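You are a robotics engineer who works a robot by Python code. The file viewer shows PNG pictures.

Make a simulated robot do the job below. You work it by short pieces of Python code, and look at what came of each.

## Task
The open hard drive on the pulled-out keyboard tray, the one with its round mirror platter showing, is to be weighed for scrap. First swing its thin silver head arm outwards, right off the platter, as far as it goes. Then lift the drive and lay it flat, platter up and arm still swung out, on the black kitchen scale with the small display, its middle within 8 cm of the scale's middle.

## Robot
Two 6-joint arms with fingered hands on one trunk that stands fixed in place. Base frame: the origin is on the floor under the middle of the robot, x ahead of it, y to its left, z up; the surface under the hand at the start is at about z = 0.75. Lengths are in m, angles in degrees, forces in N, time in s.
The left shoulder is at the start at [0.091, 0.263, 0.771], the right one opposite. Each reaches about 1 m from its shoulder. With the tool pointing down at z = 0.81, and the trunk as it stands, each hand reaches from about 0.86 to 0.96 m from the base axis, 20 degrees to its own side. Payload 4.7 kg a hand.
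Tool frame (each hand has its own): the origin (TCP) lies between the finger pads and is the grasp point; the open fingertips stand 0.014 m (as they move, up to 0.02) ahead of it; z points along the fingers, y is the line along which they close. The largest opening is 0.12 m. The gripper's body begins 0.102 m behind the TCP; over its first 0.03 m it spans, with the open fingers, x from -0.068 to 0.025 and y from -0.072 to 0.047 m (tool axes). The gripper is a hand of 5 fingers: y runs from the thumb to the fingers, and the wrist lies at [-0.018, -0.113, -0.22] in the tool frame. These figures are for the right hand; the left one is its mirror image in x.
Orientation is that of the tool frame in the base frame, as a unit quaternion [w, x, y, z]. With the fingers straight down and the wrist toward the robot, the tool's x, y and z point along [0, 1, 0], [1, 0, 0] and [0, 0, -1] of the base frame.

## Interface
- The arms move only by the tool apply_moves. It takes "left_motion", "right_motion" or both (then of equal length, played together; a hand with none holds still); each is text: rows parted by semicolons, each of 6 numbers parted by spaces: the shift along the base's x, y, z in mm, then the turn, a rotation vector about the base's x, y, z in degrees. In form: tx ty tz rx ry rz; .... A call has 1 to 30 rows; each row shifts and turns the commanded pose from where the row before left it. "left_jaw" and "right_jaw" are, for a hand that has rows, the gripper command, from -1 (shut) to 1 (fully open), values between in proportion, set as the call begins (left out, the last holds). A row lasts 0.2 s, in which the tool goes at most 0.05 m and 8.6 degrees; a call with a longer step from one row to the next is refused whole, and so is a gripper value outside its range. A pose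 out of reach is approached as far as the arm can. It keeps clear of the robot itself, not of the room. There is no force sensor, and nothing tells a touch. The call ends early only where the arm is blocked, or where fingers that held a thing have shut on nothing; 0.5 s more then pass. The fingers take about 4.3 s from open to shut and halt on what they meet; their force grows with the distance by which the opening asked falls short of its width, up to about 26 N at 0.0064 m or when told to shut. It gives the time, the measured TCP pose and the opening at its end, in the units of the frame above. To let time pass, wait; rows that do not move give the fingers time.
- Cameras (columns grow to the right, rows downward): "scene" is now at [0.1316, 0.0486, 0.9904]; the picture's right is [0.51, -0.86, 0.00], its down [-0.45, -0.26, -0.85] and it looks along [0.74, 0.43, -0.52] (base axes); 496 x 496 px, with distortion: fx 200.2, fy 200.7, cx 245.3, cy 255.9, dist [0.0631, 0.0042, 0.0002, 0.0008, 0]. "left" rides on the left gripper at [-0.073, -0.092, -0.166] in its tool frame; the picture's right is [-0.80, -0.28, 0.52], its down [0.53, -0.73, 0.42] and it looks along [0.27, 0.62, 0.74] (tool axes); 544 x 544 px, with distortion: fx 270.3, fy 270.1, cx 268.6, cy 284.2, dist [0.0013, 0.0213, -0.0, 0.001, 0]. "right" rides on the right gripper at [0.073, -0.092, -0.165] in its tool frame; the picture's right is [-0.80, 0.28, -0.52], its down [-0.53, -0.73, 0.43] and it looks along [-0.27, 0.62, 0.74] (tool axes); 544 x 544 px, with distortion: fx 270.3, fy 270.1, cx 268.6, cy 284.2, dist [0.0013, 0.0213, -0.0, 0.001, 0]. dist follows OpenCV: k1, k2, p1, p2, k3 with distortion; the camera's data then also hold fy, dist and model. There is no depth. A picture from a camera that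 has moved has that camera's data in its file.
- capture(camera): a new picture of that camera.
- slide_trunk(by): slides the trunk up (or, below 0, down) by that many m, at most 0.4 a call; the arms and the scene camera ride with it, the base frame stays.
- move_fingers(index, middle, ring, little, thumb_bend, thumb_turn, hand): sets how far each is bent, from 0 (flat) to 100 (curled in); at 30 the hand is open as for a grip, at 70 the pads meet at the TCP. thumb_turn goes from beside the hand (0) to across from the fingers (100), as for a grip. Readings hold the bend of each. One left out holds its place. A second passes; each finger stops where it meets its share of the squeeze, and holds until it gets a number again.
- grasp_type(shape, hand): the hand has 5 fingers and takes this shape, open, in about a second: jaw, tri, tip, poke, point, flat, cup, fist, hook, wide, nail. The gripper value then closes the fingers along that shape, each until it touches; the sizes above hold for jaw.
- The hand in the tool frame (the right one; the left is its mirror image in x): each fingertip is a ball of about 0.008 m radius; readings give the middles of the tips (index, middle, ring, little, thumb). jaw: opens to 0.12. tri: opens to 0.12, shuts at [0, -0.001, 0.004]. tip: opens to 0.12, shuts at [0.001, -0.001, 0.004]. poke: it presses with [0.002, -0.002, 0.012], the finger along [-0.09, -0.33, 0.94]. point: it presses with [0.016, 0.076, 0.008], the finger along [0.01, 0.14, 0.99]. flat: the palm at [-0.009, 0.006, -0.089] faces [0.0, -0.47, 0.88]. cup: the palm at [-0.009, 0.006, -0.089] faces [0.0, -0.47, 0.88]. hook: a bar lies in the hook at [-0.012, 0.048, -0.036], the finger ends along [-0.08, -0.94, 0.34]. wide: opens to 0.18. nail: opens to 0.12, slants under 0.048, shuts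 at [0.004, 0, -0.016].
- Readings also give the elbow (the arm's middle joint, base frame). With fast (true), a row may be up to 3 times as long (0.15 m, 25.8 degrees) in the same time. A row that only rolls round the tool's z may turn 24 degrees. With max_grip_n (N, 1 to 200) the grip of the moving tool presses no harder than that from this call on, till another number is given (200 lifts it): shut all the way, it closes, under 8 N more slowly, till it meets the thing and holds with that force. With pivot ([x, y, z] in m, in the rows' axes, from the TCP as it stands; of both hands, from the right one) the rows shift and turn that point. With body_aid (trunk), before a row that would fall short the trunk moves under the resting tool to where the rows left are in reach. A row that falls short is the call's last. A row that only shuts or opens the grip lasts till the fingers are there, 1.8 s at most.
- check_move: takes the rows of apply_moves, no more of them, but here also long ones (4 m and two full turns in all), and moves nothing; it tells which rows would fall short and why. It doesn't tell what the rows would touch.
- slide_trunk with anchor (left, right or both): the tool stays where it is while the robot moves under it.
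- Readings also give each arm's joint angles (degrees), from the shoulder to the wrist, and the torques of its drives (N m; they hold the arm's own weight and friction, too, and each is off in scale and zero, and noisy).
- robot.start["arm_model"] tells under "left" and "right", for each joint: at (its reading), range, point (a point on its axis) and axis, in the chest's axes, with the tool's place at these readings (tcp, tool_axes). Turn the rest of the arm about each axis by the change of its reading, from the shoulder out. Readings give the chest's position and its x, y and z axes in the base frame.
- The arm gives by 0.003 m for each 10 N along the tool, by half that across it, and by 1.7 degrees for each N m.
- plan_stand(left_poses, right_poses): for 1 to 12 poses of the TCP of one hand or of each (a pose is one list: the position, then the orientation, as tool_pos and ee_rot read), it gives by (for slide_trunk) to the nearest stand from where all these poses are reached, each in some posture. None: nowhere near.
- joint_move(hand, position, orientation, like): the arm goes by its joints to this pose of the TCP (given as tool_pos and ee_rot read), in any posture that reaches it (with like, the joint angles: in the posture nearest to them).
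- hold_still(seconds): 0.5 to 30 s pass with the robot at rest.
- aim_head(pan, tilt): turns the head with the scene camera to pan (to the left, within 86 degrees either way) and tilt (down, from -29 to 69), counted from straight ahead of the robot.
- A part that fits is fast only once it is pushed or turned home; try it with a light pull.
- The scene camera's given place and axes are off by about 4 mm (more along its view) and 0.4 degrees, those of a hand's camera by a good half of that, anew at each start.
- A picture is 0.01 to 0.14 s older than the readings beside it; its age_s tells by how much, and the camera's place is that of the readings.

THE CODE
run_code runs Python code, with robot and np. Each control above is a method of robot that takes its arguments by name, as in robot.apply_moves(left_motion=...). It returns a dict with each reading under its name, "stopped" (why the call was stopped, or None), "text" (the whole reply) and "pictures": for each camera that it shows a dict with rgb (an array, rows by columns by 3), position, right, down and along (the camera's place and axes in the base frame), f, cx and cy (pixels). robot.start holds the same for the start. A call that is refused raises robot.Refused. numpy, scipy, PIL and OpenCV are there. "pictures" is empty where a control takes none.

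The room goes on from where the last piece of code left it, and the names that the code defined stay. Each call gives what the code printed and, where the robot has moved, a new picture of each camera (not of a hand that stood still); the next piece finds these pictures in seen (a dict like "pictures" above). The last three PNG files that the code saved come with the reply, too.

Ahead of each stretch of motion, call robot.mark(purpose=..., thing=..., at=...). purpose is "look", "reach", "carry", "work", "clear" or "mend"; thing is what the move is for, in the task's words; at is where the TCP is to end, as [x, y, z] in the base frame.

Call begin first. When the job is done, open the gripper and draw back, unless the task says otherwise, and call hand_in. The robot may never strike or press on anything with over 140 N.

Request:
begin()

```text
The code runs in /workdir/runs/start0.
time_s: 0.0
left_tool_pos: [0.3025, 0.4133, 0.9216]
left_ee_rot: [0.0, 0.707, 0.708, 0.001]
left_gripper_width: 0.1198
left_shape: jaw
left_bend: [30.0, 30.0, 30.0, 30.0, 30.0, 97.0]
left_fingertips: [[-0.0068, 0.0678, 0.004], [0.0123, 0.0679, 0.0052], [0.0321, 0.0693, 0.0003], [0.0511, 0.0667, -0.0219], [-0.0001, -0.0691, 0.0029]]
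left_joint angles: [68.7, 112.2, 0.0, 124.1, -57.0, 103.5, -129.0]
left_joint torques: [4.41, 7.12, -0.14, -6.12, -0.73, -0.82, -0.03]
left_elbow: [0.0663, 0.6558, 0.9388]
right_tool_pos: [0.7078, 0.0448, 1.0306]
right_ee_rot: [0.0, 0.707, 0.707, -0.001]
right_gripper_width: 0.1196
right_shape: jaw
right_bend: [30.0, 30.0, 30.0, 30.0, 30.0, 97.0]
right_fingertips: [[0.007, 0.0684, 0.0042], [-0.0131, 0.0677, 0.0046], [-0.0327, 0.0697, 0.0003], [-0.0508, 0.0671, -0.0218], [0.0006, -0.0686, 0.003]]
right_joint angles: [121.0, 6.5, 0.0, 34.8, 13.3, -114.5, 27.1]
right_joint torques: [26.91, 14.03, -1.87, 7.66, -0.45, 1.15, 0.15]
right_elbow: [0.4337, -0.1103, 0.9988]
trunk travel left (down, up): [-0.234, 0.706]
chest position: [0.0021, 0.0022, 0.7571]
chest axes: [[1.0, -0.0002, -0.0032], [0.0002, 1.0, -0.0025], [0.0032, 0.0025, 1.0]]
head pan, tilt: [30.5, 31.2]
at 0 s; pictures: scene, right, left
```

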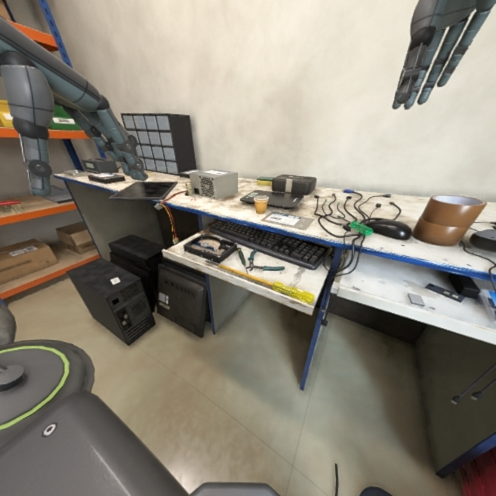

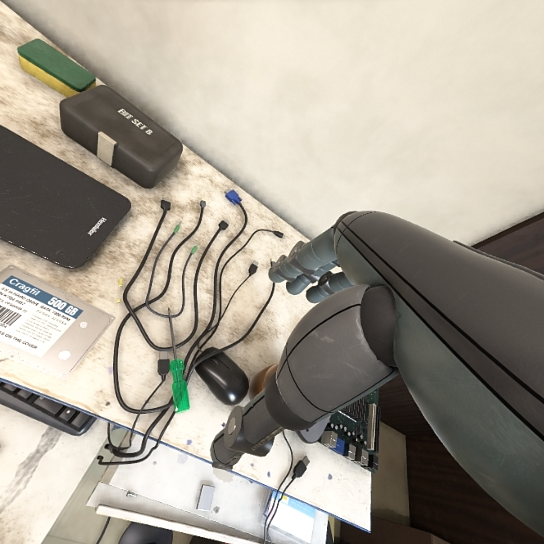

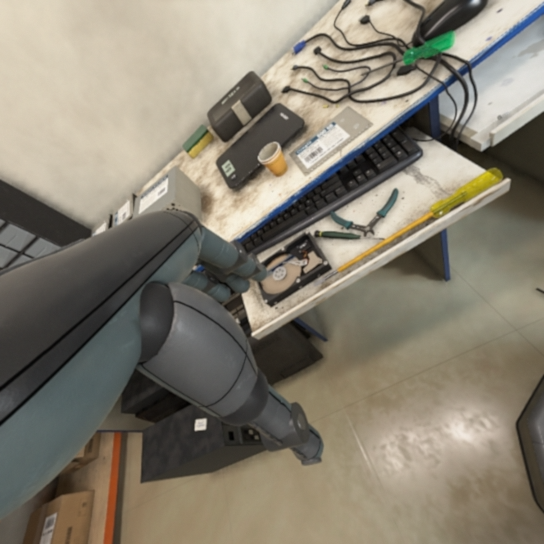

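```python
import cv2, json
from PIL import Image
S=robot.start
print(S.keys())
for k,p in S['pictures'].items():
    print(k,{a:(b if a!='rgb' else b.shape) for a,b in p.items()})
print(S['arm_model'])
def crop(p,x0,y0,x1,y1,s,name):
    im=p['rgb'] if isinstance(p,dict) else p
    c=cv2.resize(im[y0:y1,x0:x1],None,fx=s,fy=s,interpolation=cv2.INTER_CUBIC)
    Image.fromarray(c).save(name)
crop(S['pictures']['scene'],150,150,350,330,5,'a.png')
crop(S['pictures']['left'],190,60,410,340,4,'b.png')
```

```text
dict_keys(['stopped', 'text', 'time_s', 'left_tool_pos', 'left_ee_rot', 'left_gripper_width', 'left_shape', 'left_bend', 'left_fingertips', 'left_joint angles', 'left_joint torques', 'left_elbow', 'right_tool_pos', 'right_ee_rot', 'right_gripper_width', 'right_shape', 'right_bend', 'right_fingertips', 'right_joint angles', 'right_joint torques', 'right_elbow', 'trunk travel left (down, up)', 'chest position', 'chest axes', 'head pan, tilt', 'pictures', 'arm_model'])
scene {'position': array([0.1316, 0.0486, 0.9904]), 'right': array([ 5.066e-01, -8.622e-01,  5.000e-04]), 'down': array([-0.4492, -0.2645, -0.8534]), 'along': array([ 0.7359,  0.4321, -0.5213]), 'f': 200.2, 'cx': 245.3, 'cy': 255.9, 'fy': 200.7, 'dist': array([0.0631, 0.0042, 0.0002, 0.0008, 0.    ]), 'model': 'radial', 'age_s': 0.046, 'rgb': (496, 496, 3)}
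right {'position': array([0.6171, 0.1188, 1.1952]), 'right': array([ 0.2805, -0.8025,  0.5267]), 'down': array([-0.7318, -0.5339, -0.4236]), 'along': array([ 0.6211, -0.2666, -0.7369]), 'f': 270.3, 'cx': 268.6, 'cy': 284.2, 'fy': 270.1, 'dist': array([ 0.0013,  0.0213, -0.    ,  0.001 ,  0.    ]), 'model': 'radial', 'age_s': 0.016, 'rgb': (544, 544, 3)}
left {'position': array([0.2101, 0.3391, 1.0877]), 'right': array([-0.2807, -0.8032, -0.5254]), 'down': array([-0.7318,  0.5333, -0.4242]), 'along': array([ 0.6209,  0.2654, -0.7375]), 'f': 270.3, 'cx': 268.6, 'cy': 284.2, 'fy': 270.1, 'dist': array([ 0.0013,  0.0213, -0.    ,  0.001 ,  0.    ]), 'model': 'radial', 'age_s': 0.042, 'rgb': (544, 544, 3)}
{'left': {'at': [68.7, 112.22, 0.0, 124.13, -57.02, 103.5, -129.01], 'range': [[-66.0, 170.0], [-23.0, 147.0], [0.0, 0.0], [2.0, 144.0], [-164.0, 164.0], [-115.0, 115.0], [-172.0, 172.0]], 'point': [[0.0676, 0.1894, 0.001], [0.0883, 0.2607, 0.0148], [0.0777, 0.3813, 0.0567], [0.0646, 0.6537, 0.1832], [0.1049, 0.5948, 0.266], [0.1814, 0.4267, 0.3887], [0.2147, 0.4269, 0.345]], 'axis': [[0.001, -0.9546, -0.2979], [0.3603, -0.2775, 0.8906], [0.0, 0.0, 0.0], [0.9291, 0.1915, -0.3162], [-0.3447, 0.758, -0.5538], [0.6179, 0.6273, 0.474], [-0.6067, -0.0031, 0.7949]], 'slides': [False, False, False, False, False, False, False], 'tcp': [0.2961, 0.4098, 0.1691], 'tool_axes': [[0.0003, 1.0, 0.0042], [1.0, -0.0004, 0.0061], [0.0061, 0.0042, -1.0]]}, 'right': {'at': [121.05, 6.51, 0.0, 34.82, 13.3, -114.45, 27.06], 'range': [[-66.0, 170.0], [-23.0, 147.0], [0.0, 0.0], [2.0, 144.0], [-164.0, 164.0], [-115.0, 115.0], [-172.0, 172.0]], 'point': [[0.0676, -0.1931, 0.0001], [0.0866, -0.2588, 0.0323], [0.1943, -0.2171, 0.0878], [0.4287, -0.1116, 0.2436], [0.4991, -0.0694, 0.3157], [0.5865, 0.0217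, 0.498], [0.6198, 0.0219, 0.4542]], 'axis': [[-0.0009, -0.9561, 0.2932], [0.5184, -0.2512, -0.8174], [0.0, 0.0, 0.0], [0.1575, -0.9115, 0.3799], [0.394, 0.4108, 0.8222], [0.3616, -0.8917, 0.2722], [0.6061, 0.0029, -0.7954]], 'slides': [False, False, False, False, False, False, False], 'tcp': [0.7011, 0.0404, 0.2784], 'tool_axes': [[0.0003, 1.0, 0.0039], [1.0, -0.0003, 0.0053], [0.0053, 0.0039, -1.0]]}}
at 0 s; pictures: a.png, b.png
```

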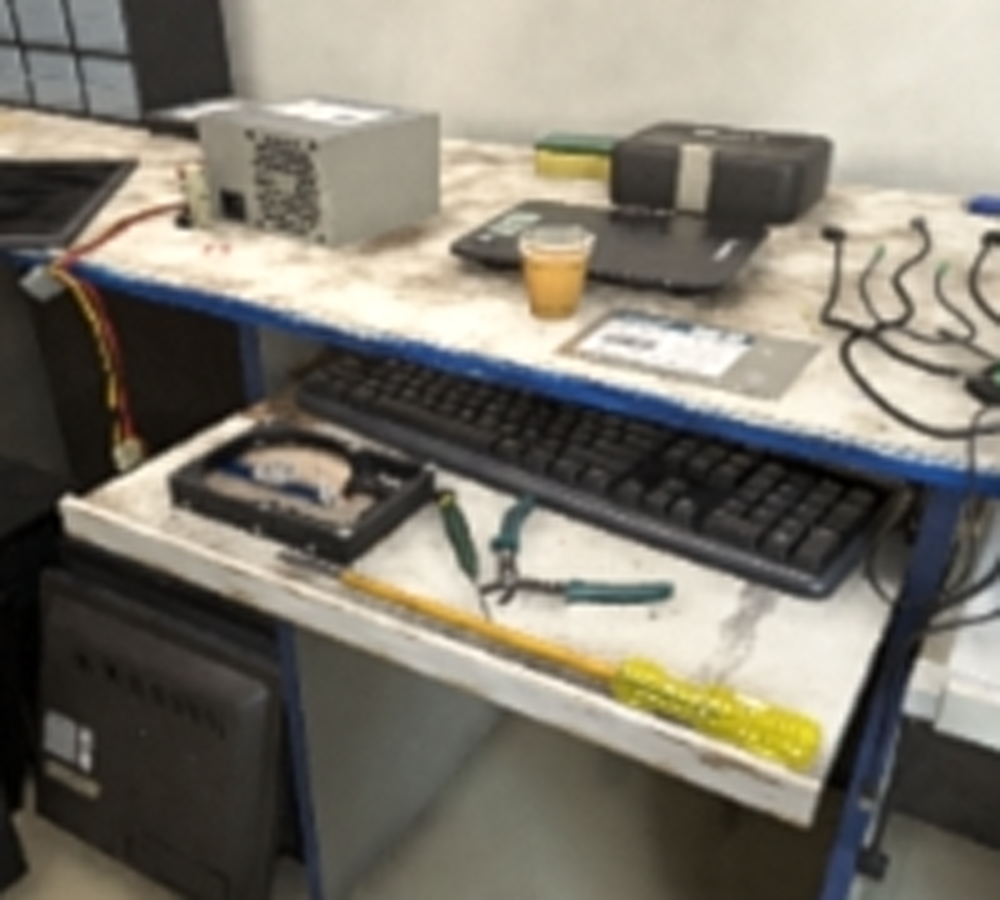

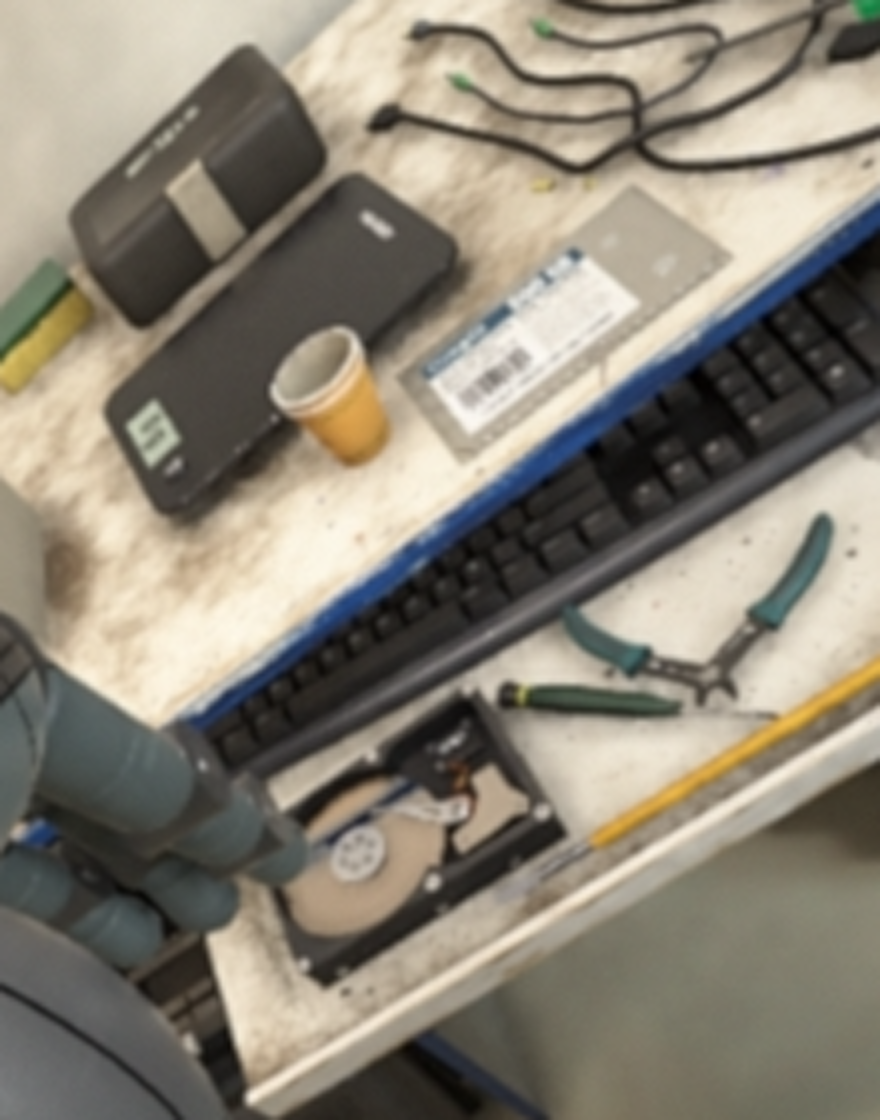

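```python
from scipy.spatial.transform import Rotation as R
def Kd(p):
    return np.array([[p['f'],0,p['cx']],[0,p['fy'],p['cy']],[0,0,1.]]),np.array(p['dist'],float)
def Rc(p):
    M=np.array([p['right'],p['down'],p['along']]).T
    u,s,vt=np.linalg.svd(M); return u@vt
def ray(p,uv):
    K,d=Kd(p)
    n=cv2.undistortPointsIter(np.array([[uv]],float),K,d,None,None,(3,100,1e-10))[0,0]
    v=Rc(p)@np.array([n[0],n[1],1.]); return np.array(p['position']),v/np.linalg.norm(v)
def onz(p,uv,z):
    o,v=ray(p,uv); return o+v*(z-o[2])/v[2]
def proj(p,X):
    K,d=Kd(p); X=np.atleast_2d(np.array(X,float))
    Xc=(X-p['position'])@Rc(p)
    return cv2.projectPoints(Xc,np.zeros(3),np.zeros(3),K,d)[0][:,0]
def tri(obs):
    A=np.zeros((3,3));b=np.zeros(3)
    for p,uv in obs:
        o,v=ray(p,uv);M=np.eye(3)-np.outer(v,v);A+=M;b+=M@o
    X=np.linalg.solve(A,b)
    return X,[np.round(proj(p,X)[0]-uv,1) for p,uv in obs]
def ortho(p,x0,x1,y0,y1,z,res,name=None,grid=0.02):
    # up = +x, left=+y
    xs=np.arange(x1,x0,-res);ys=np.arange(y1,y0,-res)
    XX,YY=np.meshgrid(xs,ys,indexing='ij')
    P=np.stack([XX,YY,np.full_like(XX,z)],-1).reshape(-1,3)
    Xc=(P-p['position'])@Rc(p)
    x=Xc[:,0]/Xc[:,2];y=Xc[:,1]/Xc[:,2];r2=x*x+y*y;k1,k2,p1,p2,k3=p['dist']
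    f=1+k1*r2+k2*r2*r2
    xd=x*f+2*p1*x*y+p2*(r2+2*x*x);yd=y*f+p1*(r2+2*y*y)+2*p2*x*y
    u=(xd*p['f']+p['cx']).reshape(XX.shape).astype(np.float32);v=(yd*p['fy']+p['cy']).reshape(XX.shape).astype(np.float32)
    im=cv2.remap(p['rgb'],u,v,cv2.INTER_CUBIC).copy()
    if grid:
        for gx in np.arange(np.ceil(x0/grid)*grid,x1,grid):
            r=int(round((x1-gx)/res));cv2.line(im,(0,r),(12,r),(255,0,0),1);cv2.putText(im,'%.2f'%gx,(14,r+4),0,0.4,(255,0,0),1)
            for gy in np.arange(np.ceil(y0/grid)*grid,y1,grid):
                c=int(round((y1-gy)/res));cv2.circle(im,(c,r),1,(255,0,0),-1)
        for gy in np.arange(np.ceil(y0/grid)*grid,y1,grid):
            c=int(round((y1-gy)/res));cv2.line(im,(c,0),(c,12),(255,0,0),1);cv2.putText(im,'%.2f'%gy,(c-14,24),0,0.4,(255,0,0),1)
    if name: Image.fromarray(im).save(name)
    return im
P0=S['pictures'];sc=P0['scene'];lf=P0['left'];rt=P0['right']
def A(u,v): return np.array([150+(u+.5)/5-.5,150+(v+.5)/5-.5])
def B(u,v): return np.array([190+(u+.5)/4-.5,60+(v+.5)/4-.5])
print('lid corner',tri([(sc,A(820,347)),(lf,B(633,184)),(rt,(114,316))]))
print('lid corner2',tri([(sc,A(781,398)),(lf,B(733,260)),(rt,(68,374))]))
print('tray front left',tri([(sc,A(62,499)),(lf,B(248,1100))]))
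print('drive far right top',tri([(sc,A(432,468)),(lf,B(470,692))]))
print('drive near right top',tri([(sc,A(343,535)),(lf,B(545,815))]))
print('plier tip',tri([(sc,A(672,592)),(lf,B(825,515))]))
print('display',tri([(sc,A(513,222)),(lf,B(153,432))]))
print('logo',tri([(sc,A(727,248)),(lf,B(376,224)),(rt,(97,226))]))
print('cup top',tri([(sc,A(557,238)),(lf,B(318,367))]))
ortho(lf,0.35,0.7,0.2,0.6,0.68,0.0004,'a.png')
ortho(lf,0.55,1.0,0.1,0.6,0.77,0.0005,'b.png')
```

```text
lid corner (array([0.76670067, 0.16891245, 0.75553979]), [array([0.4, 0.1]), array([-1.8,  0.5]), array([0.5, 1.7])])
lid corner2 (array([0.67523051, 0.1681037 , 0.75309579]), [array([-0.1,  1. ]), array([-2.8, -1. ]), array([0.6, 2.7])])
tray front left (array([0.47684469, 0.55829731, 0.67373173]), [array([-0.4,  0.3]), array([-0.1, -0.8])])
drive far right top (array([0.607988  , 0.36513917, 0.68720371]), [array([-0.5,  0.6]), array([-0.2, -1.3])])
drive near right top (array([0.51493605, 0.36528181, 0.6870656 ]), [array([-0.3,  0.3]), array([-0.1, -0.7])])
plier tip (array([0.58521493, 0.18897532, 0.66891838]), [array([ 0.1, -0.1]), array([0. , 0.2])])
display (array([0.85080138, 0.44050229, 0.77877507]), [array([-0.3,  0.5]), array([-0.3, -1. ])])
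logo (array([0.87332626, 0.27038655, 0.77615824]), [array([-0.2,  0.5]), array([-0.7, -1. ]), array([0.1, 0.6])])
cup top (array([0.72668433, 0.33969144, 0.80969586]), [array([-0.3,  0.4]), array([-0.2, -0.8])])
at 0 s; pictures: a.png, b.png
```

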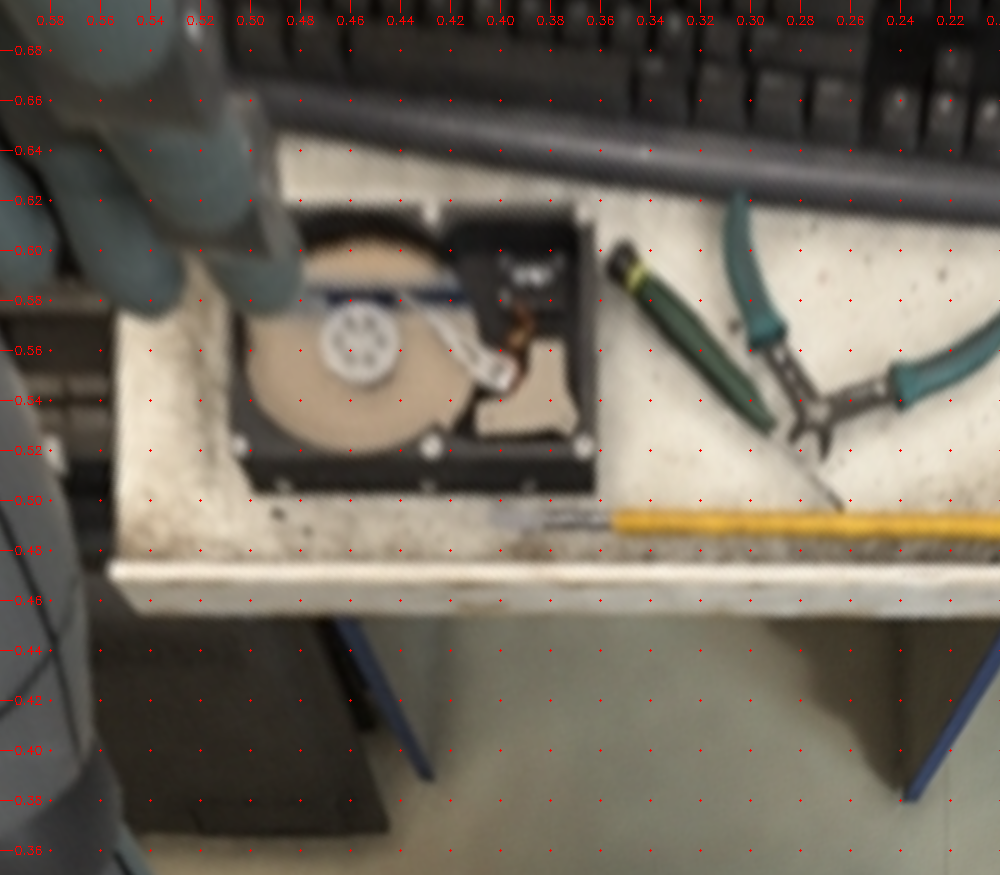

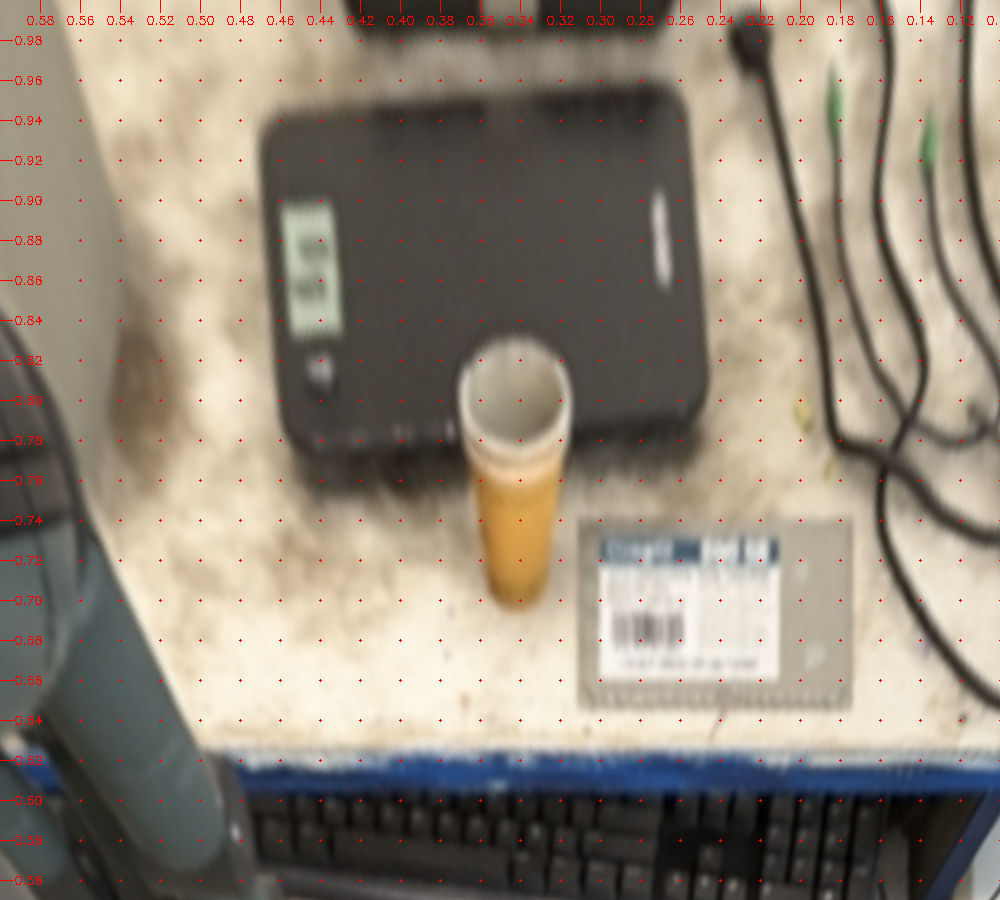

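```python
from scipy.optimize import least_squares
AM=S['arm_model']
def fk(q,hand='left',chest=None,axes=None):
    m=AM[hand]; chest=np.array(S['chest position']) if chest is None else np.array(chest)
    axes=np.array(S['chest axes']).T if axes is None else np.array(axes).T
    Rm=np.eye(3);t=np.zeros(3);pts=[]
    for i in range(7):
        p=np.array(m['point'][i]);a=np.array(m['axis'][i])
        pts.append(chest+axes@(Rm@p+t))
        if np.linalg.norm(a)<.5: continue
        Ri=R.from_rotvec(a/np.linalg.norm(a)*np.radians(q[i]-m['at'][i])).as_matrix()
        t=Rm@(p-Ri@p)+t;Rm=Rm@Ri
    return chest+axes@(Rm@np.array(m['tcp'])+t),axes@Rm@np.array(m['tool_axes']).T,np.array(pts)
def ik(pos,Rt,q0,hand='left',dz=0):
    m=AM[hand];idx=[0,1,3,4,5,6];rg=np.array(m['range'])[idx]
    ch=np.array(S['chest position'])+[0,0,dz]
    def full(x):
        q=np.zeros(7);q[idx]=x;return q
    def f(x):
        p,Rm,_=fk(full(x),hand,ch)
        return np.r_[(p-pos),0.2*R.from_matrix(Rm@Rt.T).as_rotvec()]
    r=least_squares(f,np.clip(np.array(q0)[idx],rg[:,0]+.1,rg[:,1]-.1),bounds=(rg[:,0],rg[:,1]))
    return full(r.x),np.linalg.norm(r.fun),fk(full(r.x),hand,ch)[2]
def q2R(q): return R.from_quat([q[1],q[2],q[3],q[0]]).as_matrix()
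def R2q(M):
    q=R.from_matrix(M).as_quat();return [q[3],q[0],q[1],q[2]]
np.set_printoptions(precision=4,suppress=True,linewidth=150)
print(fk(S['left_joint angles']))
Rdown=np.array([[0,1,0],[1,0,0],[0,0,-1.]]).T
def ori(yaw=0,pitch=0,roll=0):
    # pitch>0: fingers lean forward (+x)
    return R.from_euler('z',yaw,degrees=True).as_matrix()@R.from_euler('y',-pitch,degrees=True).as_matrix()@R.from_euler('x',roll,degrees=True).as_matrix()@Rdown
q0=S['left_joint angles']
for dz in [0,0.1,0.2,0.3,0.4]:
  for nm,pos in [('start',[0.3025,0.4133,0.9216+dz]),('drive',[0.56,0.435,0.675]),('above',[0.56,0.43,0.88]),('abv scale',[0.86,0.355,0.88]),('scale',[0.86,0.355,0.79])]:
    q,e,pts=ik(np.array(pos),ori(),q0,dz=dz);print(dz,nm,q.round(0),round(e,4),'elbow',pts[3])
crop(lf,245,220,345,320,10,'a.png');crop(sc,175,220,250,275,13,'b.png')
```

```text
(array([0.2989, 0.4123, 0.9243]), array([[ 0.0007,  1.    ,  0.0026],
       [ 1.    , -0.0008,  0.0009],
       [ 0.0009,  0.0026, -1.    ]]), array([[0.0697, 0.1916, 0.7574],
       [0.0905, 0.2629, 0.771 ],
       [0.0801, 0.3836, 0.8126],
       [0.0676, 0.6564, 0.9384],
       [0.1081, 0.5977, 1.0213],
       [0.1849, 0.43  , 1.1442],
       [0.2181, 0.43  , 1.1004]]))
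0 start [  70.  110.    0.  124.  -58.  105. -128.] 0.0005 elbow [0.0818 0.6591 0.9334]
0 drive [  40.   68.    0.  122. -111.  104. -139.] 0.0 elbow [0.2793 0.6383 0.6831]
0 above [  66.   72.    0.  108. -100.  115. -142.] 0.0246 elbow [0.3306 0.616  0.8031]
0 abv scale [  91.   34.    0.   49. -156.  102. -172.] 0.025 elbow [0.4999 0.3692 0.8511]
0 scale [  81.   33.    0.   58. -155.  101. -172.] 0.0137 elbow [0.502  0.3841 0.7757]
0.1 start [  70.  110.    0.  124.  -58.  105. -128.] 0.0005 elbow [0.0818 0.6591 1.0334]
0.1 drive [  27.   63.    0.  125. -121.   98. -142.] 0.0 elbow [0.2448 0.6317 0.709 ]
0.1 above [  55.   68.    0.  115. -105.  115. -140.] 0.0017 elbow [0.3271 0.6188 0.8445]
0.1 abv scale [  79.   33.    0.   59. -155.  101. -172.] 0.0128 elbow [0.5015 0.3854 0.8676]
0.1 scale [  70.   31.    0.   64. -155.   98. -172.] 0.0069 elbow [0.4916 0.3939 0.7976]
0.2 start [  70.  110.    0.  124.  -58.  105. -128.] 0.0005 elbow [0.0818 0.6591 1.1334]
0.2 drive [  17.   53.    0.  124. -134.   92. -149.] 0.0 elbow [0.2084 0.6015 0.7263]
0.2 above [  41.   68.    0.  122. -111.  106. -139.] 0.0 elbow [0.287  0.6342 0.883 ]
0.2 abv scale [  69.   31.    0.   65. -155.   97. -172.] 0.0065 elbow [0.49   0.3944 0.8902]
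0.2 scale [  61.   29.    0.   68. -156.   92. -172.] 0.0056 elbow [0.4714 0.3959 0.8274]
0.3 start [  70.  110.    0.  124.  -58.  105. -128.] 0.0005 elbow [0.0818 0.6591 1.2334]
0.3 drive [   9.   43.    0.  119. -144.   85. -158.] 0.0 elbow [0.1684 0.5548 0.7552]
0.3 above [  28.   62.    0.  126. -121.   99. -141.] 0.0 elbow [0.2515 0.6285 0.9087]
0.3 abv scale [  60.   28.    0.   68. -156.   91. -172.] 0.0057 elbow [0.469  0.3957 0.921 ]
0.3 scale [  53.   25.    0.   67. -159.   83. -172.] 0.0086 elbow [0.4464 0.3897 0.8687]
0.4 start [  70.  110.    0.  124.  -58.  105. -128.] 0.0005 elbow [0.0818 0.6591 1.3334]
0.4 drive [   4.   34.    0.  110. -152.   74. -167.] 0.0 elbow [0.1353 0.504  0.8066]
0.4 above [  18.   53.    0.  125. -134.   94. -148.] 0.0 elbow [0.214  0.5991 0.9259]
0.4 abv scale [  53.   25.    0.   67. -159.   82. -172.] 0.0091 elbow [0.4439 0.3886 0.9636]
0.4 scale [  48.   22.    0.   63. -163.   73. -172.] 0.0142 elbow [0.4236 0.3755 0.9249]
at 0 s; pictures: a.png, b.png
```

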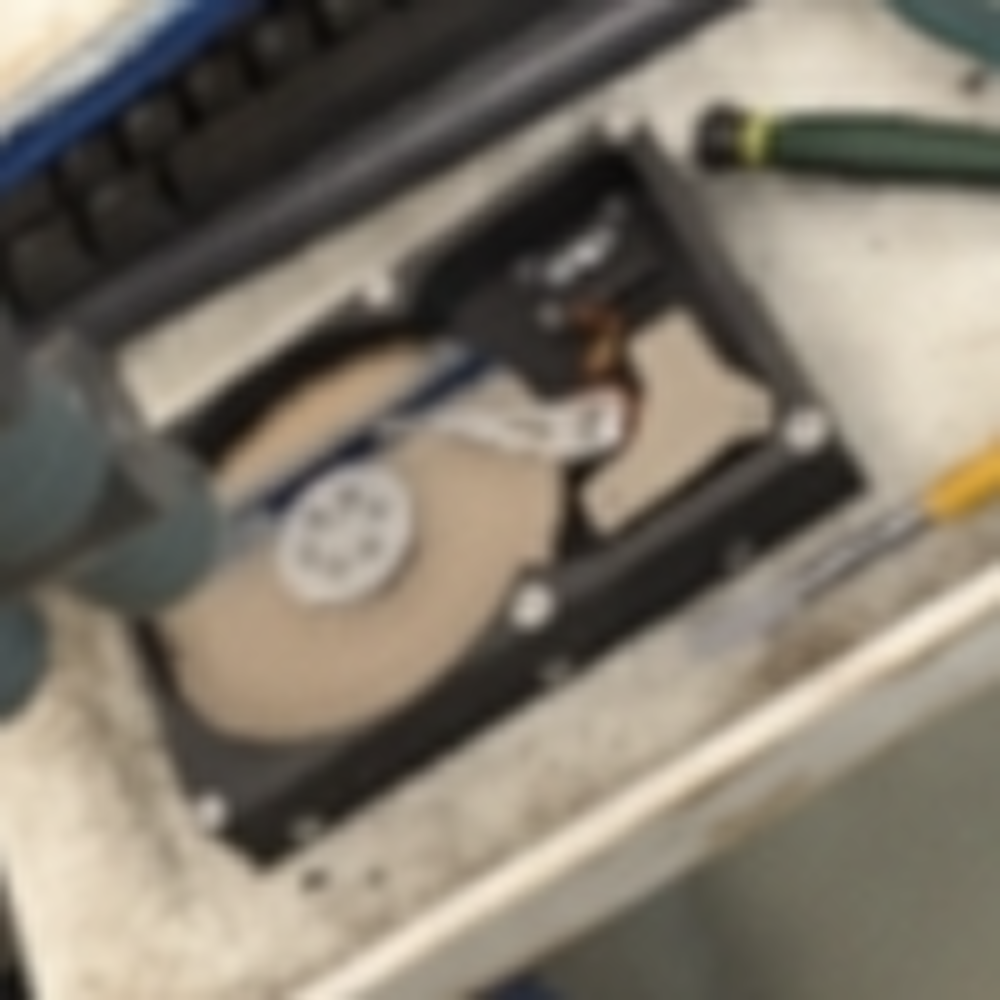

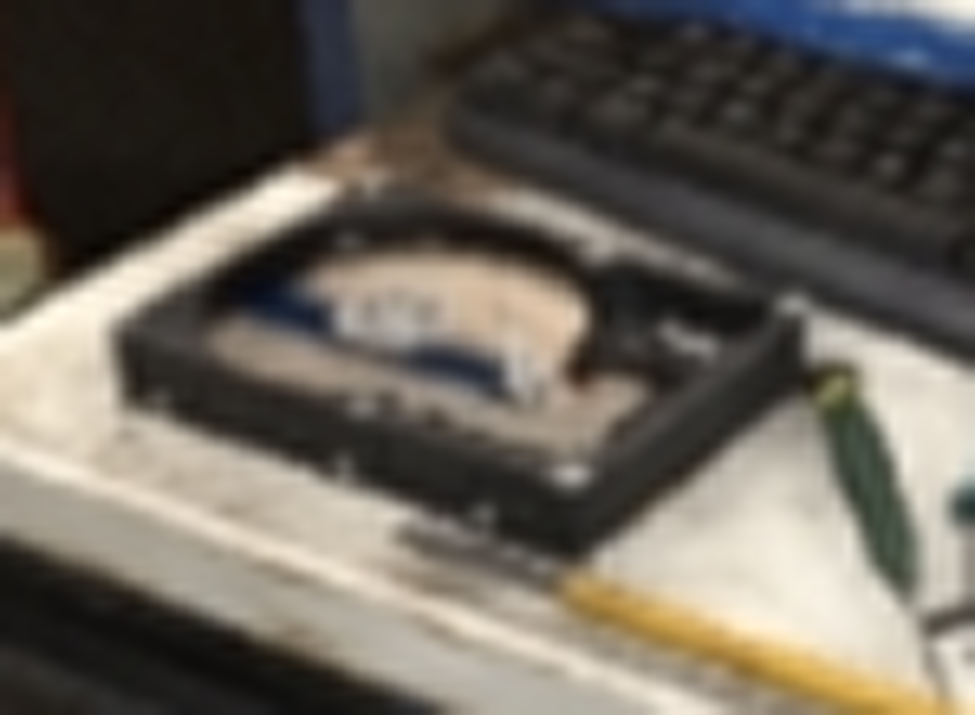

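```python
for dz in [0.12,0.16,0.2]:
  for nm,pos,o in [('poke',[0.56,0.43,0.69],ori(0,15)),('drive',[0.56,0.435,0.675],ori()),('above',[0.55,0.43,0.82],ori()),('mid',[0.64,0.42,0.86],ori(5)),('mid',[0.64,0.42,0.86],ori(-5)),('mid',[0.74,0.40,0.86],ori(5)),('abv scale',[0.85,0.355,0.85],ori(5)),('abv scale',[0.85,0.355,0.85],ori(-5)),('scale',[0.85,0.355,0.79],ori(5)),('scale',[0.85,0.355,0.79],ori(-5))]:
    q,e,pts=ik(np.array(pos),o,q0,dz=dz);print(dz,nm,q.round(0),round(e,4),'elbow',pts[3])
ortho(lf,0.6,0.8,0.1,0.6,0.752,0.0005,'a.png')
ortho(sc,0.6,1.05,0.1,0.7,0.752,0.0006,'b.png')
ortho(rt,0.6,1.05,0.0,0.5,0.752,0.0005,'c.png')
```

```text
0.12 poke [  16.   67.    0.  134. -133.   80. -135.] 0.0 elbow [0.1825 0.655  0.7321]
0.12 drive [  25.   61.    0.  125. -124.   97. -143.] 0.0 elbow [0.238  0.6274 0.7125]
0.12 above [  43.   70.    0.  123. -108.  106. -137.] 0.0 elbow [0.2837 0.6399 0.8232]
0.12 mid [  55.   56.    0.  108. -123.  115. -146.] 0.0108 elbow [0.3781 0.5691 0.8071]
0.12 mid [  56.   56.    0.  105. -119.  114. -154.] 0.0 elbow [0.3823 0.5663 0.8121]
0.12 mid [  64.   42.    0.   89. -143.  115. -161.] 0.0015 elbow [0.4524 0.4766 0.809 ]
0.12 abv scale [  74.   32.    0.   64. -157.  102. -170.] 0.0 elbow [0.498  0.3875 0.8458]
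0.12 abv scale [  72.   33.    0.   67. -150.  100. -172.] 0.0186 elbow [0.4908 0.4051 0.8356]
0.12 scale [  68.   30.    0.   68. -158.   99. -169.] 0.0 elbow [0.4878 0.3925 0.7977]
0.12 scale [  66.   32.    0.   70. -151.   97. -172.] 0.0166 elbow [0.4806 0.4085 0.7911]
0.16 poke [  12.   62.    0.  133. -138.   79. -139.] 0.0 elbow [0.1698 0.6398 0.7302]
0.16 drive [  21.   57.    0.  125. -129.   95. -146.] 0.0 elbow [0.2237 0.6162 0.7191]
0.16 above [  37.   69.    0.  125. -111.  103. -137.] 0.0 elbow [0.2684 0.6425 0.8373]
0.16 mid [  51.   54.    0.  110. -127.  115. -146.] 0.004 elbow [0.3736 0.5641 0.8176]
0.16 mid [  51.   55.    0.  108. -121.  111. -154.] 0.0 elbow [0.3675 0.5717 0.8233]
0.16 mid [  60.   41.    0.   92. -144.  113. -160.] 0.0 elbow [0.4424 0.4792 0.818 ]
0.16 abv scale [  70.   31.    0.   67. -158.  100. -169.] 0.0 elbow [0.4916 0.3912 0.8532]
0.16 abv scale [  68.   33.    0.   69. -150.   99. -172.] 0.017 elbow [0.4844 0.4077 0.8457]
0.16 scale [  64.   29.    0.   69. -158.   97. -169.] 0.0 elbow [0.4792 0.3939 0.8083]
0.16 scale [  62.   31.    0.   71. -152.   95. -172.] 0.0164 elbow [0.472  0.4091 0.8029]
0.2 poke [   9.   57.    0.  132. -143.   77. -143.] 0.0 elbow [0.1546 0.6206 0.7303]
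0.2 drive [  17.   53.    0.  124. -134.   92. -149.] 0.0 elbow [0.2084 0.6015 0.7263]
0.2 above [  32.   67.    0.  127. -116.  100. -138.] 0.0 elbow [0.2547 0.6412 0.8481]
0.2 mid [  47.   52.    0.  112. -130.  114. -147.] 0.0 elbow [0.3644 0.5602 0.8274]
0.2 mid [  46.   54.    0.  110. -123.  108. -155.] 0.0 elbow [0.3525 0.5741 0.8345]
0.2 mid [  55.   40.    0.   94. -145.  110. -160.] 0.0 elbow [0.4301 0.4811 0.8275]
0.2 abv scale [  66.   30.    0.   69. -158.   98. -169.] 0.0 elbow [0.4837 0.3934 0.8627]
0.2 abv scale [  64.   32.    0.   71. -151.   96. -172.] 0.0164 elbow [0.4764 0.409  0.8568]
0.2 scale [  60.   28.    0.   70. -159.   94. -169.] 0.0 elbow [0.4697 0.3938 0.8211]
0.2 scale [  59.   30.    0.   72. -153.   92. -172.] 0.0171 elbow [0.4624 0.4084 0.8162]
at 0 s; pictures: a.png, b.png, c.png
```

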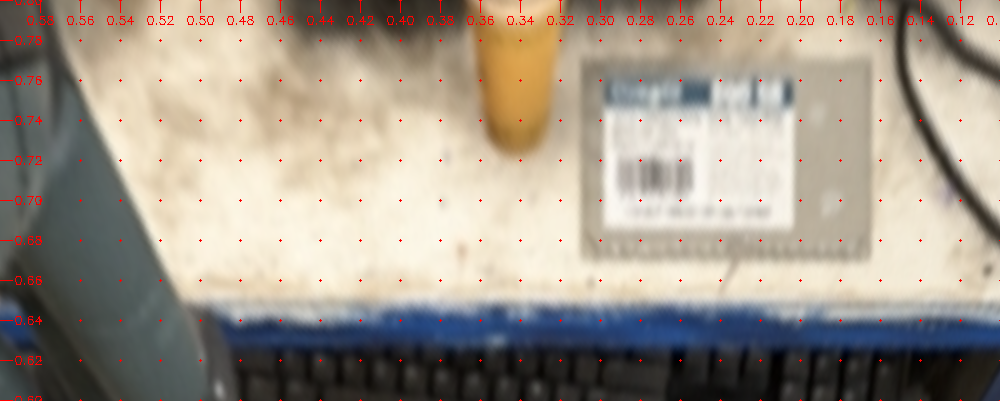

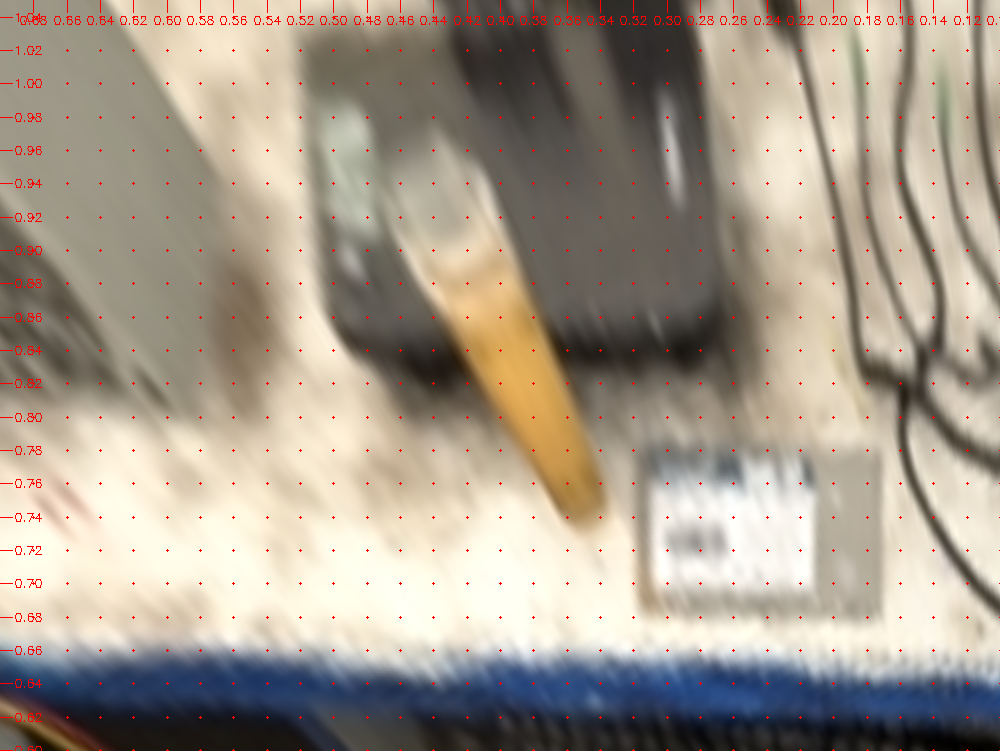

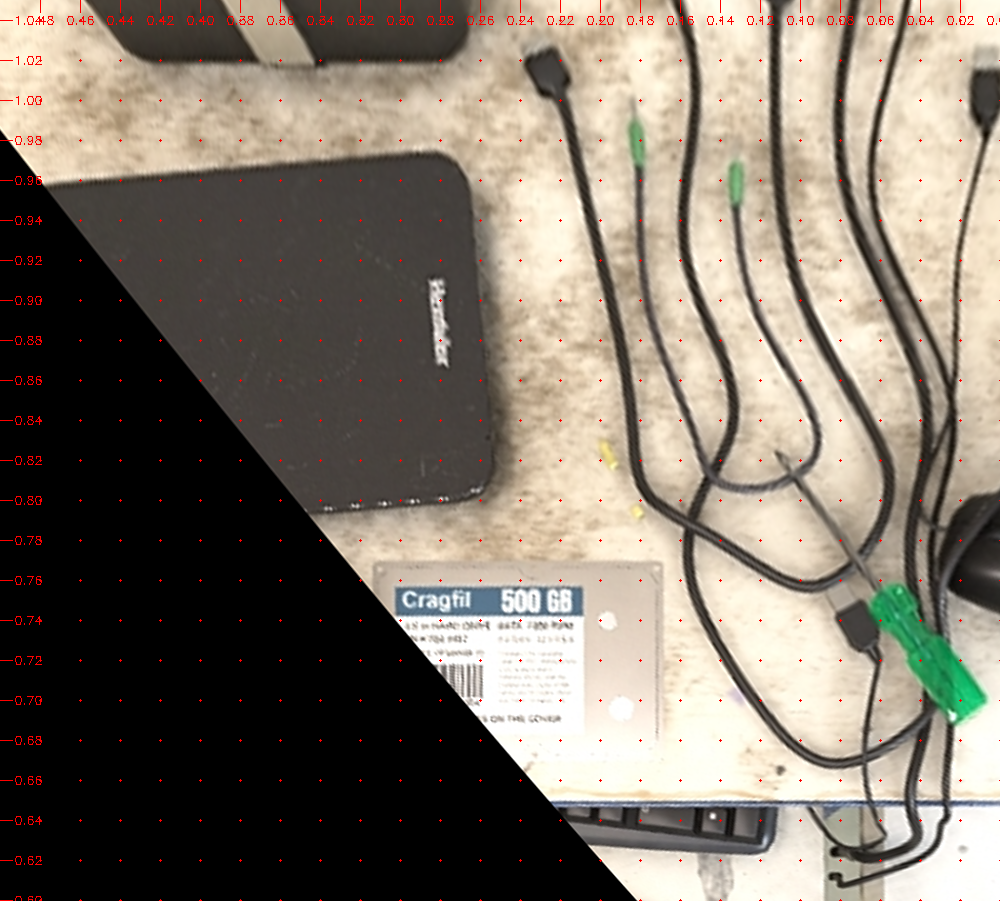

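```python
from scipy.interpolate import CubicSpline, PchipInterpolator
last=S
def show(r):
    global last; last=r
    print({k:r[k] for k in ['stopped','time_s','left_tool_pos','left_ee_rot','left_gripper_width','left_bend','left_fingertips','left_joint angles','left_joint torques','chest position'] if k in r})
def cur(): return np.array(last['left_tool_pos']),q2R(last['left_ee_rot'])
def rows_of(Ps,Rs):
    out=[]
    for i in range(1,len(Ps)):
        d=(Ps[i]-Ps[i-1])*1000;w=np.degrees(R.from_matrix(Rs[i]@Rs[i-1].T).as_rotvec())
        out.append(' '.join('%.2f'%v for v in np.r_[d,w]))
    return '; '.join(out)
def path(wps,R1,n,start=None,ease=True):
    p0,R0=cur() if start is None else start
    W=np.array([p0]+[np.array(w,float) for w in wps]);s=np.r_[0,np.cumsum(np.linalg.norm(np.diff(W,axis=0),axis=1))];s/=s[-1]
    t=np.linspace(0,1,n+1)
    if ease: t=0.35*t+0.65*(3*t*t-2*t**3)
    Ps=PchipInterpolator(s,W)(t)
    w=R.from_matrix(R1@R0.T).as_rotvec() if R1 is not None else np.zeros(3)
    return rows_of(Ps,[R.from_rotvec(w*a).as_matrix()@R0 for a in t])
tgt=[0.54,0.435,0.735]
robot.mark(purpose='reach',thing='head arm of the open hard drive',at=tgt)
show(robot.slide_trunk(by=0.17,anchor='left'))
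show(robot.grasp_type(shape='poke',hand='left'))
rows=path([[0.46,0.43,0.83],tgt],ori(0,10),11)
c=robot.check_move(left_motion=rows);print(c['text'])
```

```text
{'stopped': None, 'time_s': 1.4, 'left_tool_pos': [0.3029, 0.4134, 0.9221], 'left_ee_rot': [0.0, 0.707, 0.708, 0.0], 'left_gripper_width': 0.1198, 'left_bend': [30.0, 30.0, 30.0, 30.0, 30.0, 97.0], 'left_fingertips': [[-0.0068, 0.0678, 0.004], [0.0123, 0.0679, 0.0052], [0.0321, 0.0693, 0.0003], [0.0511, 0.0667, -0.0219], [-0.0001, -0.0691, 0.0029]], 'left_joint angles': [69.2, 111.5, 0.0, 124.2, -57.2, 104.2, -128.5], 'left_joint torques': [4.92, 6.6, 0.05, -5.74, -0.76, -0.73, -0.01], 'chest position': [0.0029, 0.0025, 0.7583]}
{'stopped': None, 'time_s': 3.0, 'left_tool_pos': [0.3027, 0.4135, 0.9221], 'left_ee_rot': [-0.001, 0.707, 0.708, 0.0], 'left_gripper_width': 0.0002, 'left_bend': [70.0, 90.0, 92.0, 92.0, 100.0, 92.0], 'left_fingertips': [[-0.0021, 0.0032, 0.0041], [0.0117, -0.0044, -0.0491], [0.0294, -0.0079, -0.06], [0.0452, -0.0102, -0.066], [-0.0136, 0.002, -0.0431]], 'left_joint angles': [69.2, 111.5, 0.0, 124.2, -57.2, 104.2, -128.5], 'left_joint torques': [4.55, 6.3, -0.05, -6.2, -0.69, -0.81, -0.04], 'chest position': [0.0029, 0.0025, 0.7582]}
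left hand would fall short: row 5 (row 5: the arm can't take that pose from this posture; short by 0.037 m and 1.0 degrees; another posture of the arm reaches the last pose; with body_aid the robot looks for a place from which the rows are in reach)
left fingertips at the last pose, as now bent (base frame): [[0.543, 0.432, 0.734], [0.526, 0.445, 0.786], [0.52, 0.464, 0.795], [0.517, 0.479, 0.8], [0.531, 0.42, 0.78]]
at 3 s; pictures: scene, left
```

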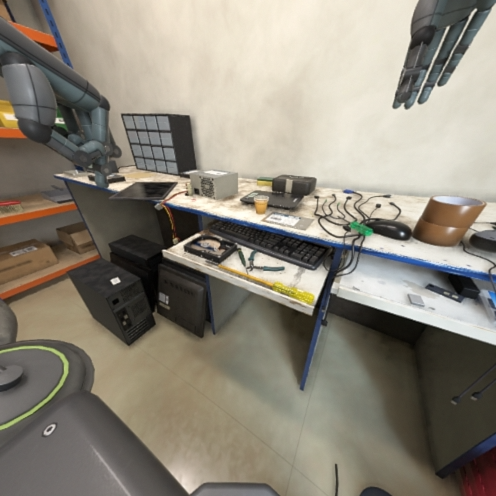

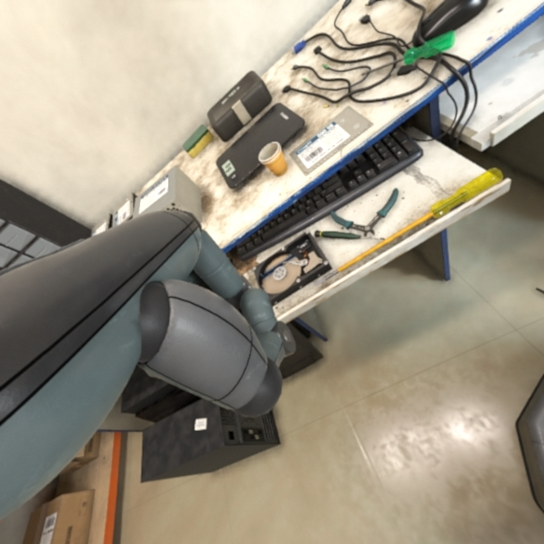

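```python
def jac(q):
    p,Rm,_=fk(q);J=[]
    for i in [0,1,3,4,5,6]:
        q2=np.array(q,float);q2[i]+=0.01;p2,R2,_=fk(q2)
        J.append(np.r_[p2-p,0.2*R.from_matrix(R2@Rm.T).as_rotvec()]/np.radians(.01))
    return np.array(J).T
qn=np.array(last['left_joint angles'])
print(np.linalg.det(jac(qn)),np.linalg.svd(jac(qn))[1])
for dz in [0,0.17]:
    q,e,_=ik(np.array(tgt),ori(0,10),qn,dz=dz);print(dz,q,e,np.linalg.det(jac(q)),np.linalg.svd(jac(q))[1])
    for a in np.linspace(0,1,11):
        qq=qn+(q-qn)*a;p,Rm,pts=fk(qq);print(round(a,1),p+[0,0,dz],Rm[:,2],round(np.linalg.det(jac(qq))*1e5,2),pts[3]+[0,0,dz])
print(robot.plan_stand(left_poses=[[0.56,0.43,0.69]+R2q(ori(0,10)),[0.56,0.435,0.675]+R2q(ori()),[0.55,0.43,0.82]+R2q(ori()),[0.64,0.42,0.86]+R2q(ori()),[0.85,0.355,0.85]+R2q(ori(5)),[0.85,0.355,0.79]+R2q(ori(5))]))
```

```text
6.677382465561647e-06 [0.4711 0.4047 0.296  0.2523 0.1592 0.0029]
0 [  37.5738   83.22      0.      128.2172 -105.9806   89.1312 -132.2083] 3.867588519774758e-08 -0.00011316679390509559 [0.6008 0.5473 0.343  0.2024 0.1144 0.0434]
0.0 [0.2992 0.4124 0.9238] [ 0.0023  0.0016 -1.    ] 0.67 [0.0721 0.6573 0.9368]
0.1 [0.3303 0.416  0.9122] [ 0.0161  0.0059 -0.9999] -0.65 [0.0932 0.6609 0.9287]
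0.2 [0.3603 0.4192 0.8986] [ 0.0308  0.0091 -0.9995] -1.96 [0.1133 0.6642 0.9183]
0.3 [0.3889 0.4221 0.8831] [ 0.0463  0.0112 -0.9989] -3.25 [0.1322 0.6671 0.9055]
0.4 [0.416  0.4246 0.8659] [ 0.0626  0.012  -0.998 ] -4.52 [0.1496 0.6695 0.8906]
0.5 [0.4415 0.4269 0.8471] [ 0.0796  0.0118 -0.9968] -5.76 [0.1655 0.6715 0.8736]
0.6 [0.4651 0.4289 0.8268] [ 0.0973  0.0107 -0.9952] -6.96 [0.1795 0.6731 0.8548]
0.7 [0.4869 0.4307 0.8053] [ 0.1156  0.0087 -0.9933] -8.12 [0.1916 0.6741 0.8343]
0.8 [0.5067 0.4323 0.7827] [ 0.1345  0.0061 -0.9909] -9.24 [0.2016 0.6745 0.8123]
0.9 [0.5244 0.4337 0.7592] [ 0.1538  0.0031 -0.9881] -10.3 [0.2094 0.6742 0.789 ]
1.0 [0.54  0.435 0.735] [ 0.1737  0.     -0.9848] -11.32 [0.2148 0.6733 0.7647]
0.17 [  15.5703   70.4246    0.      134.1173 -127.8572   81.4228 -134.2358] 1.9996049356340866e-12 -0.00013298775737459584 [0.6527 0.5866 0.334  0.1688 0.1088 0.0566]
0.0 [0.2992 0.4124 1.0938] [ 0.0023  0.0016 -1.    ] 0.67 [0.0721 0.6573 1.1068]
0.1 [0.3444 0.4177 1.0711] [ 0.0096  0.0132 -0.9999] -1.23 [0.1027 0.6626 1.0939]
0.2 [0.386  0.4222 1.0435] [ 0.0194  0.0218 -0.9996] -3.06 [0.1305 0.6673 1.0753]
0.3 [0.4234 0.4259 1.0116] [ 0.0316  0.027  -0.9992] -4.8 [0.1546 0.6713 1.0515]
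0.4 [0.456  0.4288 0.9761] [ 0.0461  0.0288 -0.9986] -6.43 [0.1744 0.6745 1.0231]
0.5 [0.4836 0.431  0.938 ] [ 0.0628  0.0275 -0.9977] -7.94 [0.1891 0.6766 0.9908]
0.6 [0.5058 0.4325 0.8979] [ 0.0816  0.0235 -0.9964] -9.32 [0.1984 0.6775 0.9555]
0.7 [0.5225 0.4335 0.8568] [ 0.1023  0.0177 -0.9946] -10.55 [0.2018 0.6769 0.918 ]
0.8 [0.5337 0.4341 0.8154] [ 0.1247  0.0109 -0.9922] -11.62 [0.1991 0.6746 0.8794]
0.9 [0.5395 0.4345 0.7746] [ 0.1486  0.0046 -0.9889] -12.54 [0.1903 0.6703 0.8405]
1.0 [0.54  0.435 0.735] [ 0.1737  0.     -0.9848] -13.3 [0.1756 0.6638 0.8024]
{'stopped': None, 'text': 'by: 0.2', 'by': 0.2, 'pictures': {}}
at 3 s; pictures: scene
```

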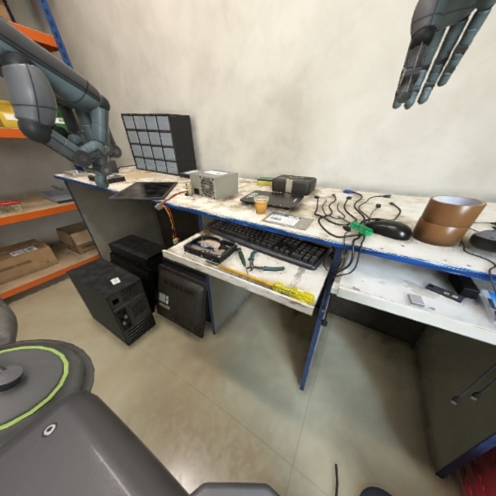

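```python
robot.mark(purpose='reach',thing='head arm of the open hard drive',at=tgt)
r=robot.slide_trunk(by=0.2);show(r)
sc1=robot.capture(camera='scene')['pictures']['scene']
rt1=robot.capture(camera='right')['pictures']['right']
lf1=robot.capture(camera='left')['pictures']['left']
q,e,_=ik(np.array(tgt),ori(0,10),[15,70,0,134,-128,81,-134],dz=0.2);print(q,e)
if r['chest position'][2]>0.94:
    r=robot.joint_move(hand='left',position=tgt,orientation=[float(v) for v in R2q(ori(0,10))],like=[float(v) for v in q]);show(r);print(r['text'][:300])
```

```text
{'stopped': None, 'time_s': 6.1, 'left_tool_pos': [0.301, 0.4138, 1.1239], 'left_ee_rot': [0.001, 0.707, 0.707, 0.002], 'left_gripper_width': 0.0002, 'left_bend': [71.0, 93.0, 95.0, 96.0, 100.0, 100.0], 'left_fingertips': [[-0.0032, 0.0005, 0.0045], [0.0099, -0.0048, -0.0558], [0.0294, -0.0093, -0.0664], [0.0441, -0.0095, -0.0737], [-0.0073, -0.0043, -0.0489]], 'left_joint angles': [69.1, 111.7, 0.0, 124.4, -57.2, 103.9, -128.5], 'left_joint torques': [3.92, 6.39, -0.12, -6.45, -0.77, -0.81, -0.09], 'chest position': [0.0027, 0.0023, 0.9579]}
[  12.7035   66.3498    0.      133.7987 -131.9697   81.001  -136.6687] 1.7149459358292134e-09
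{'stopped': None, 'time_s': 10.8, 'left_tool_pos': [0.5399, 0.4357, 0.7351], 'left_ee_rot': [0.062, 0.704, 0.705, 0.062], 'left_gripper_width': 0.0002, 'left_bend': [71.0, 93.0, 95.0, 96.0, 100.0, 100.0], 'left_fingertips': [[-0.0032, 0.0005, 0.0045], [0.0099, -0.0048, -0.0558], [0.0294, -0.0093, -0.0664], [0.0441, -0.0095, -0.0737], [-0.0073, -0.0043, -0.0489]], 'left_joint angles': [12.5, 66.8, 0.0, 134.6, -132.2, 81.0, -136.0], 'left_joint torques': [12.17, 18.01, 0.13, 2.67, -0.66, -0.96, 0.01], 'chest position': [0.0048, 0.0021, 0.958]}
time_s: 10.8
left_tool_pos: [0.5399, 0.4357, 0.7351]
left_ee_rot: [0.062, 0.704, 0.705, 0.062]
left_gripper_width: 0.0002
left_shape: poke
left_bend: [71.0, 93.0, 95.0, 96.0, 100.0, 100.0]
left_fingertips: [[-0.0032, 0.0005, 0.0045], [0.0099, -0.0048, -0.0558], [0.0294, -0.0093, -0.0664], [0.0441, -
at 11 s; pictures: scene, right, left
```

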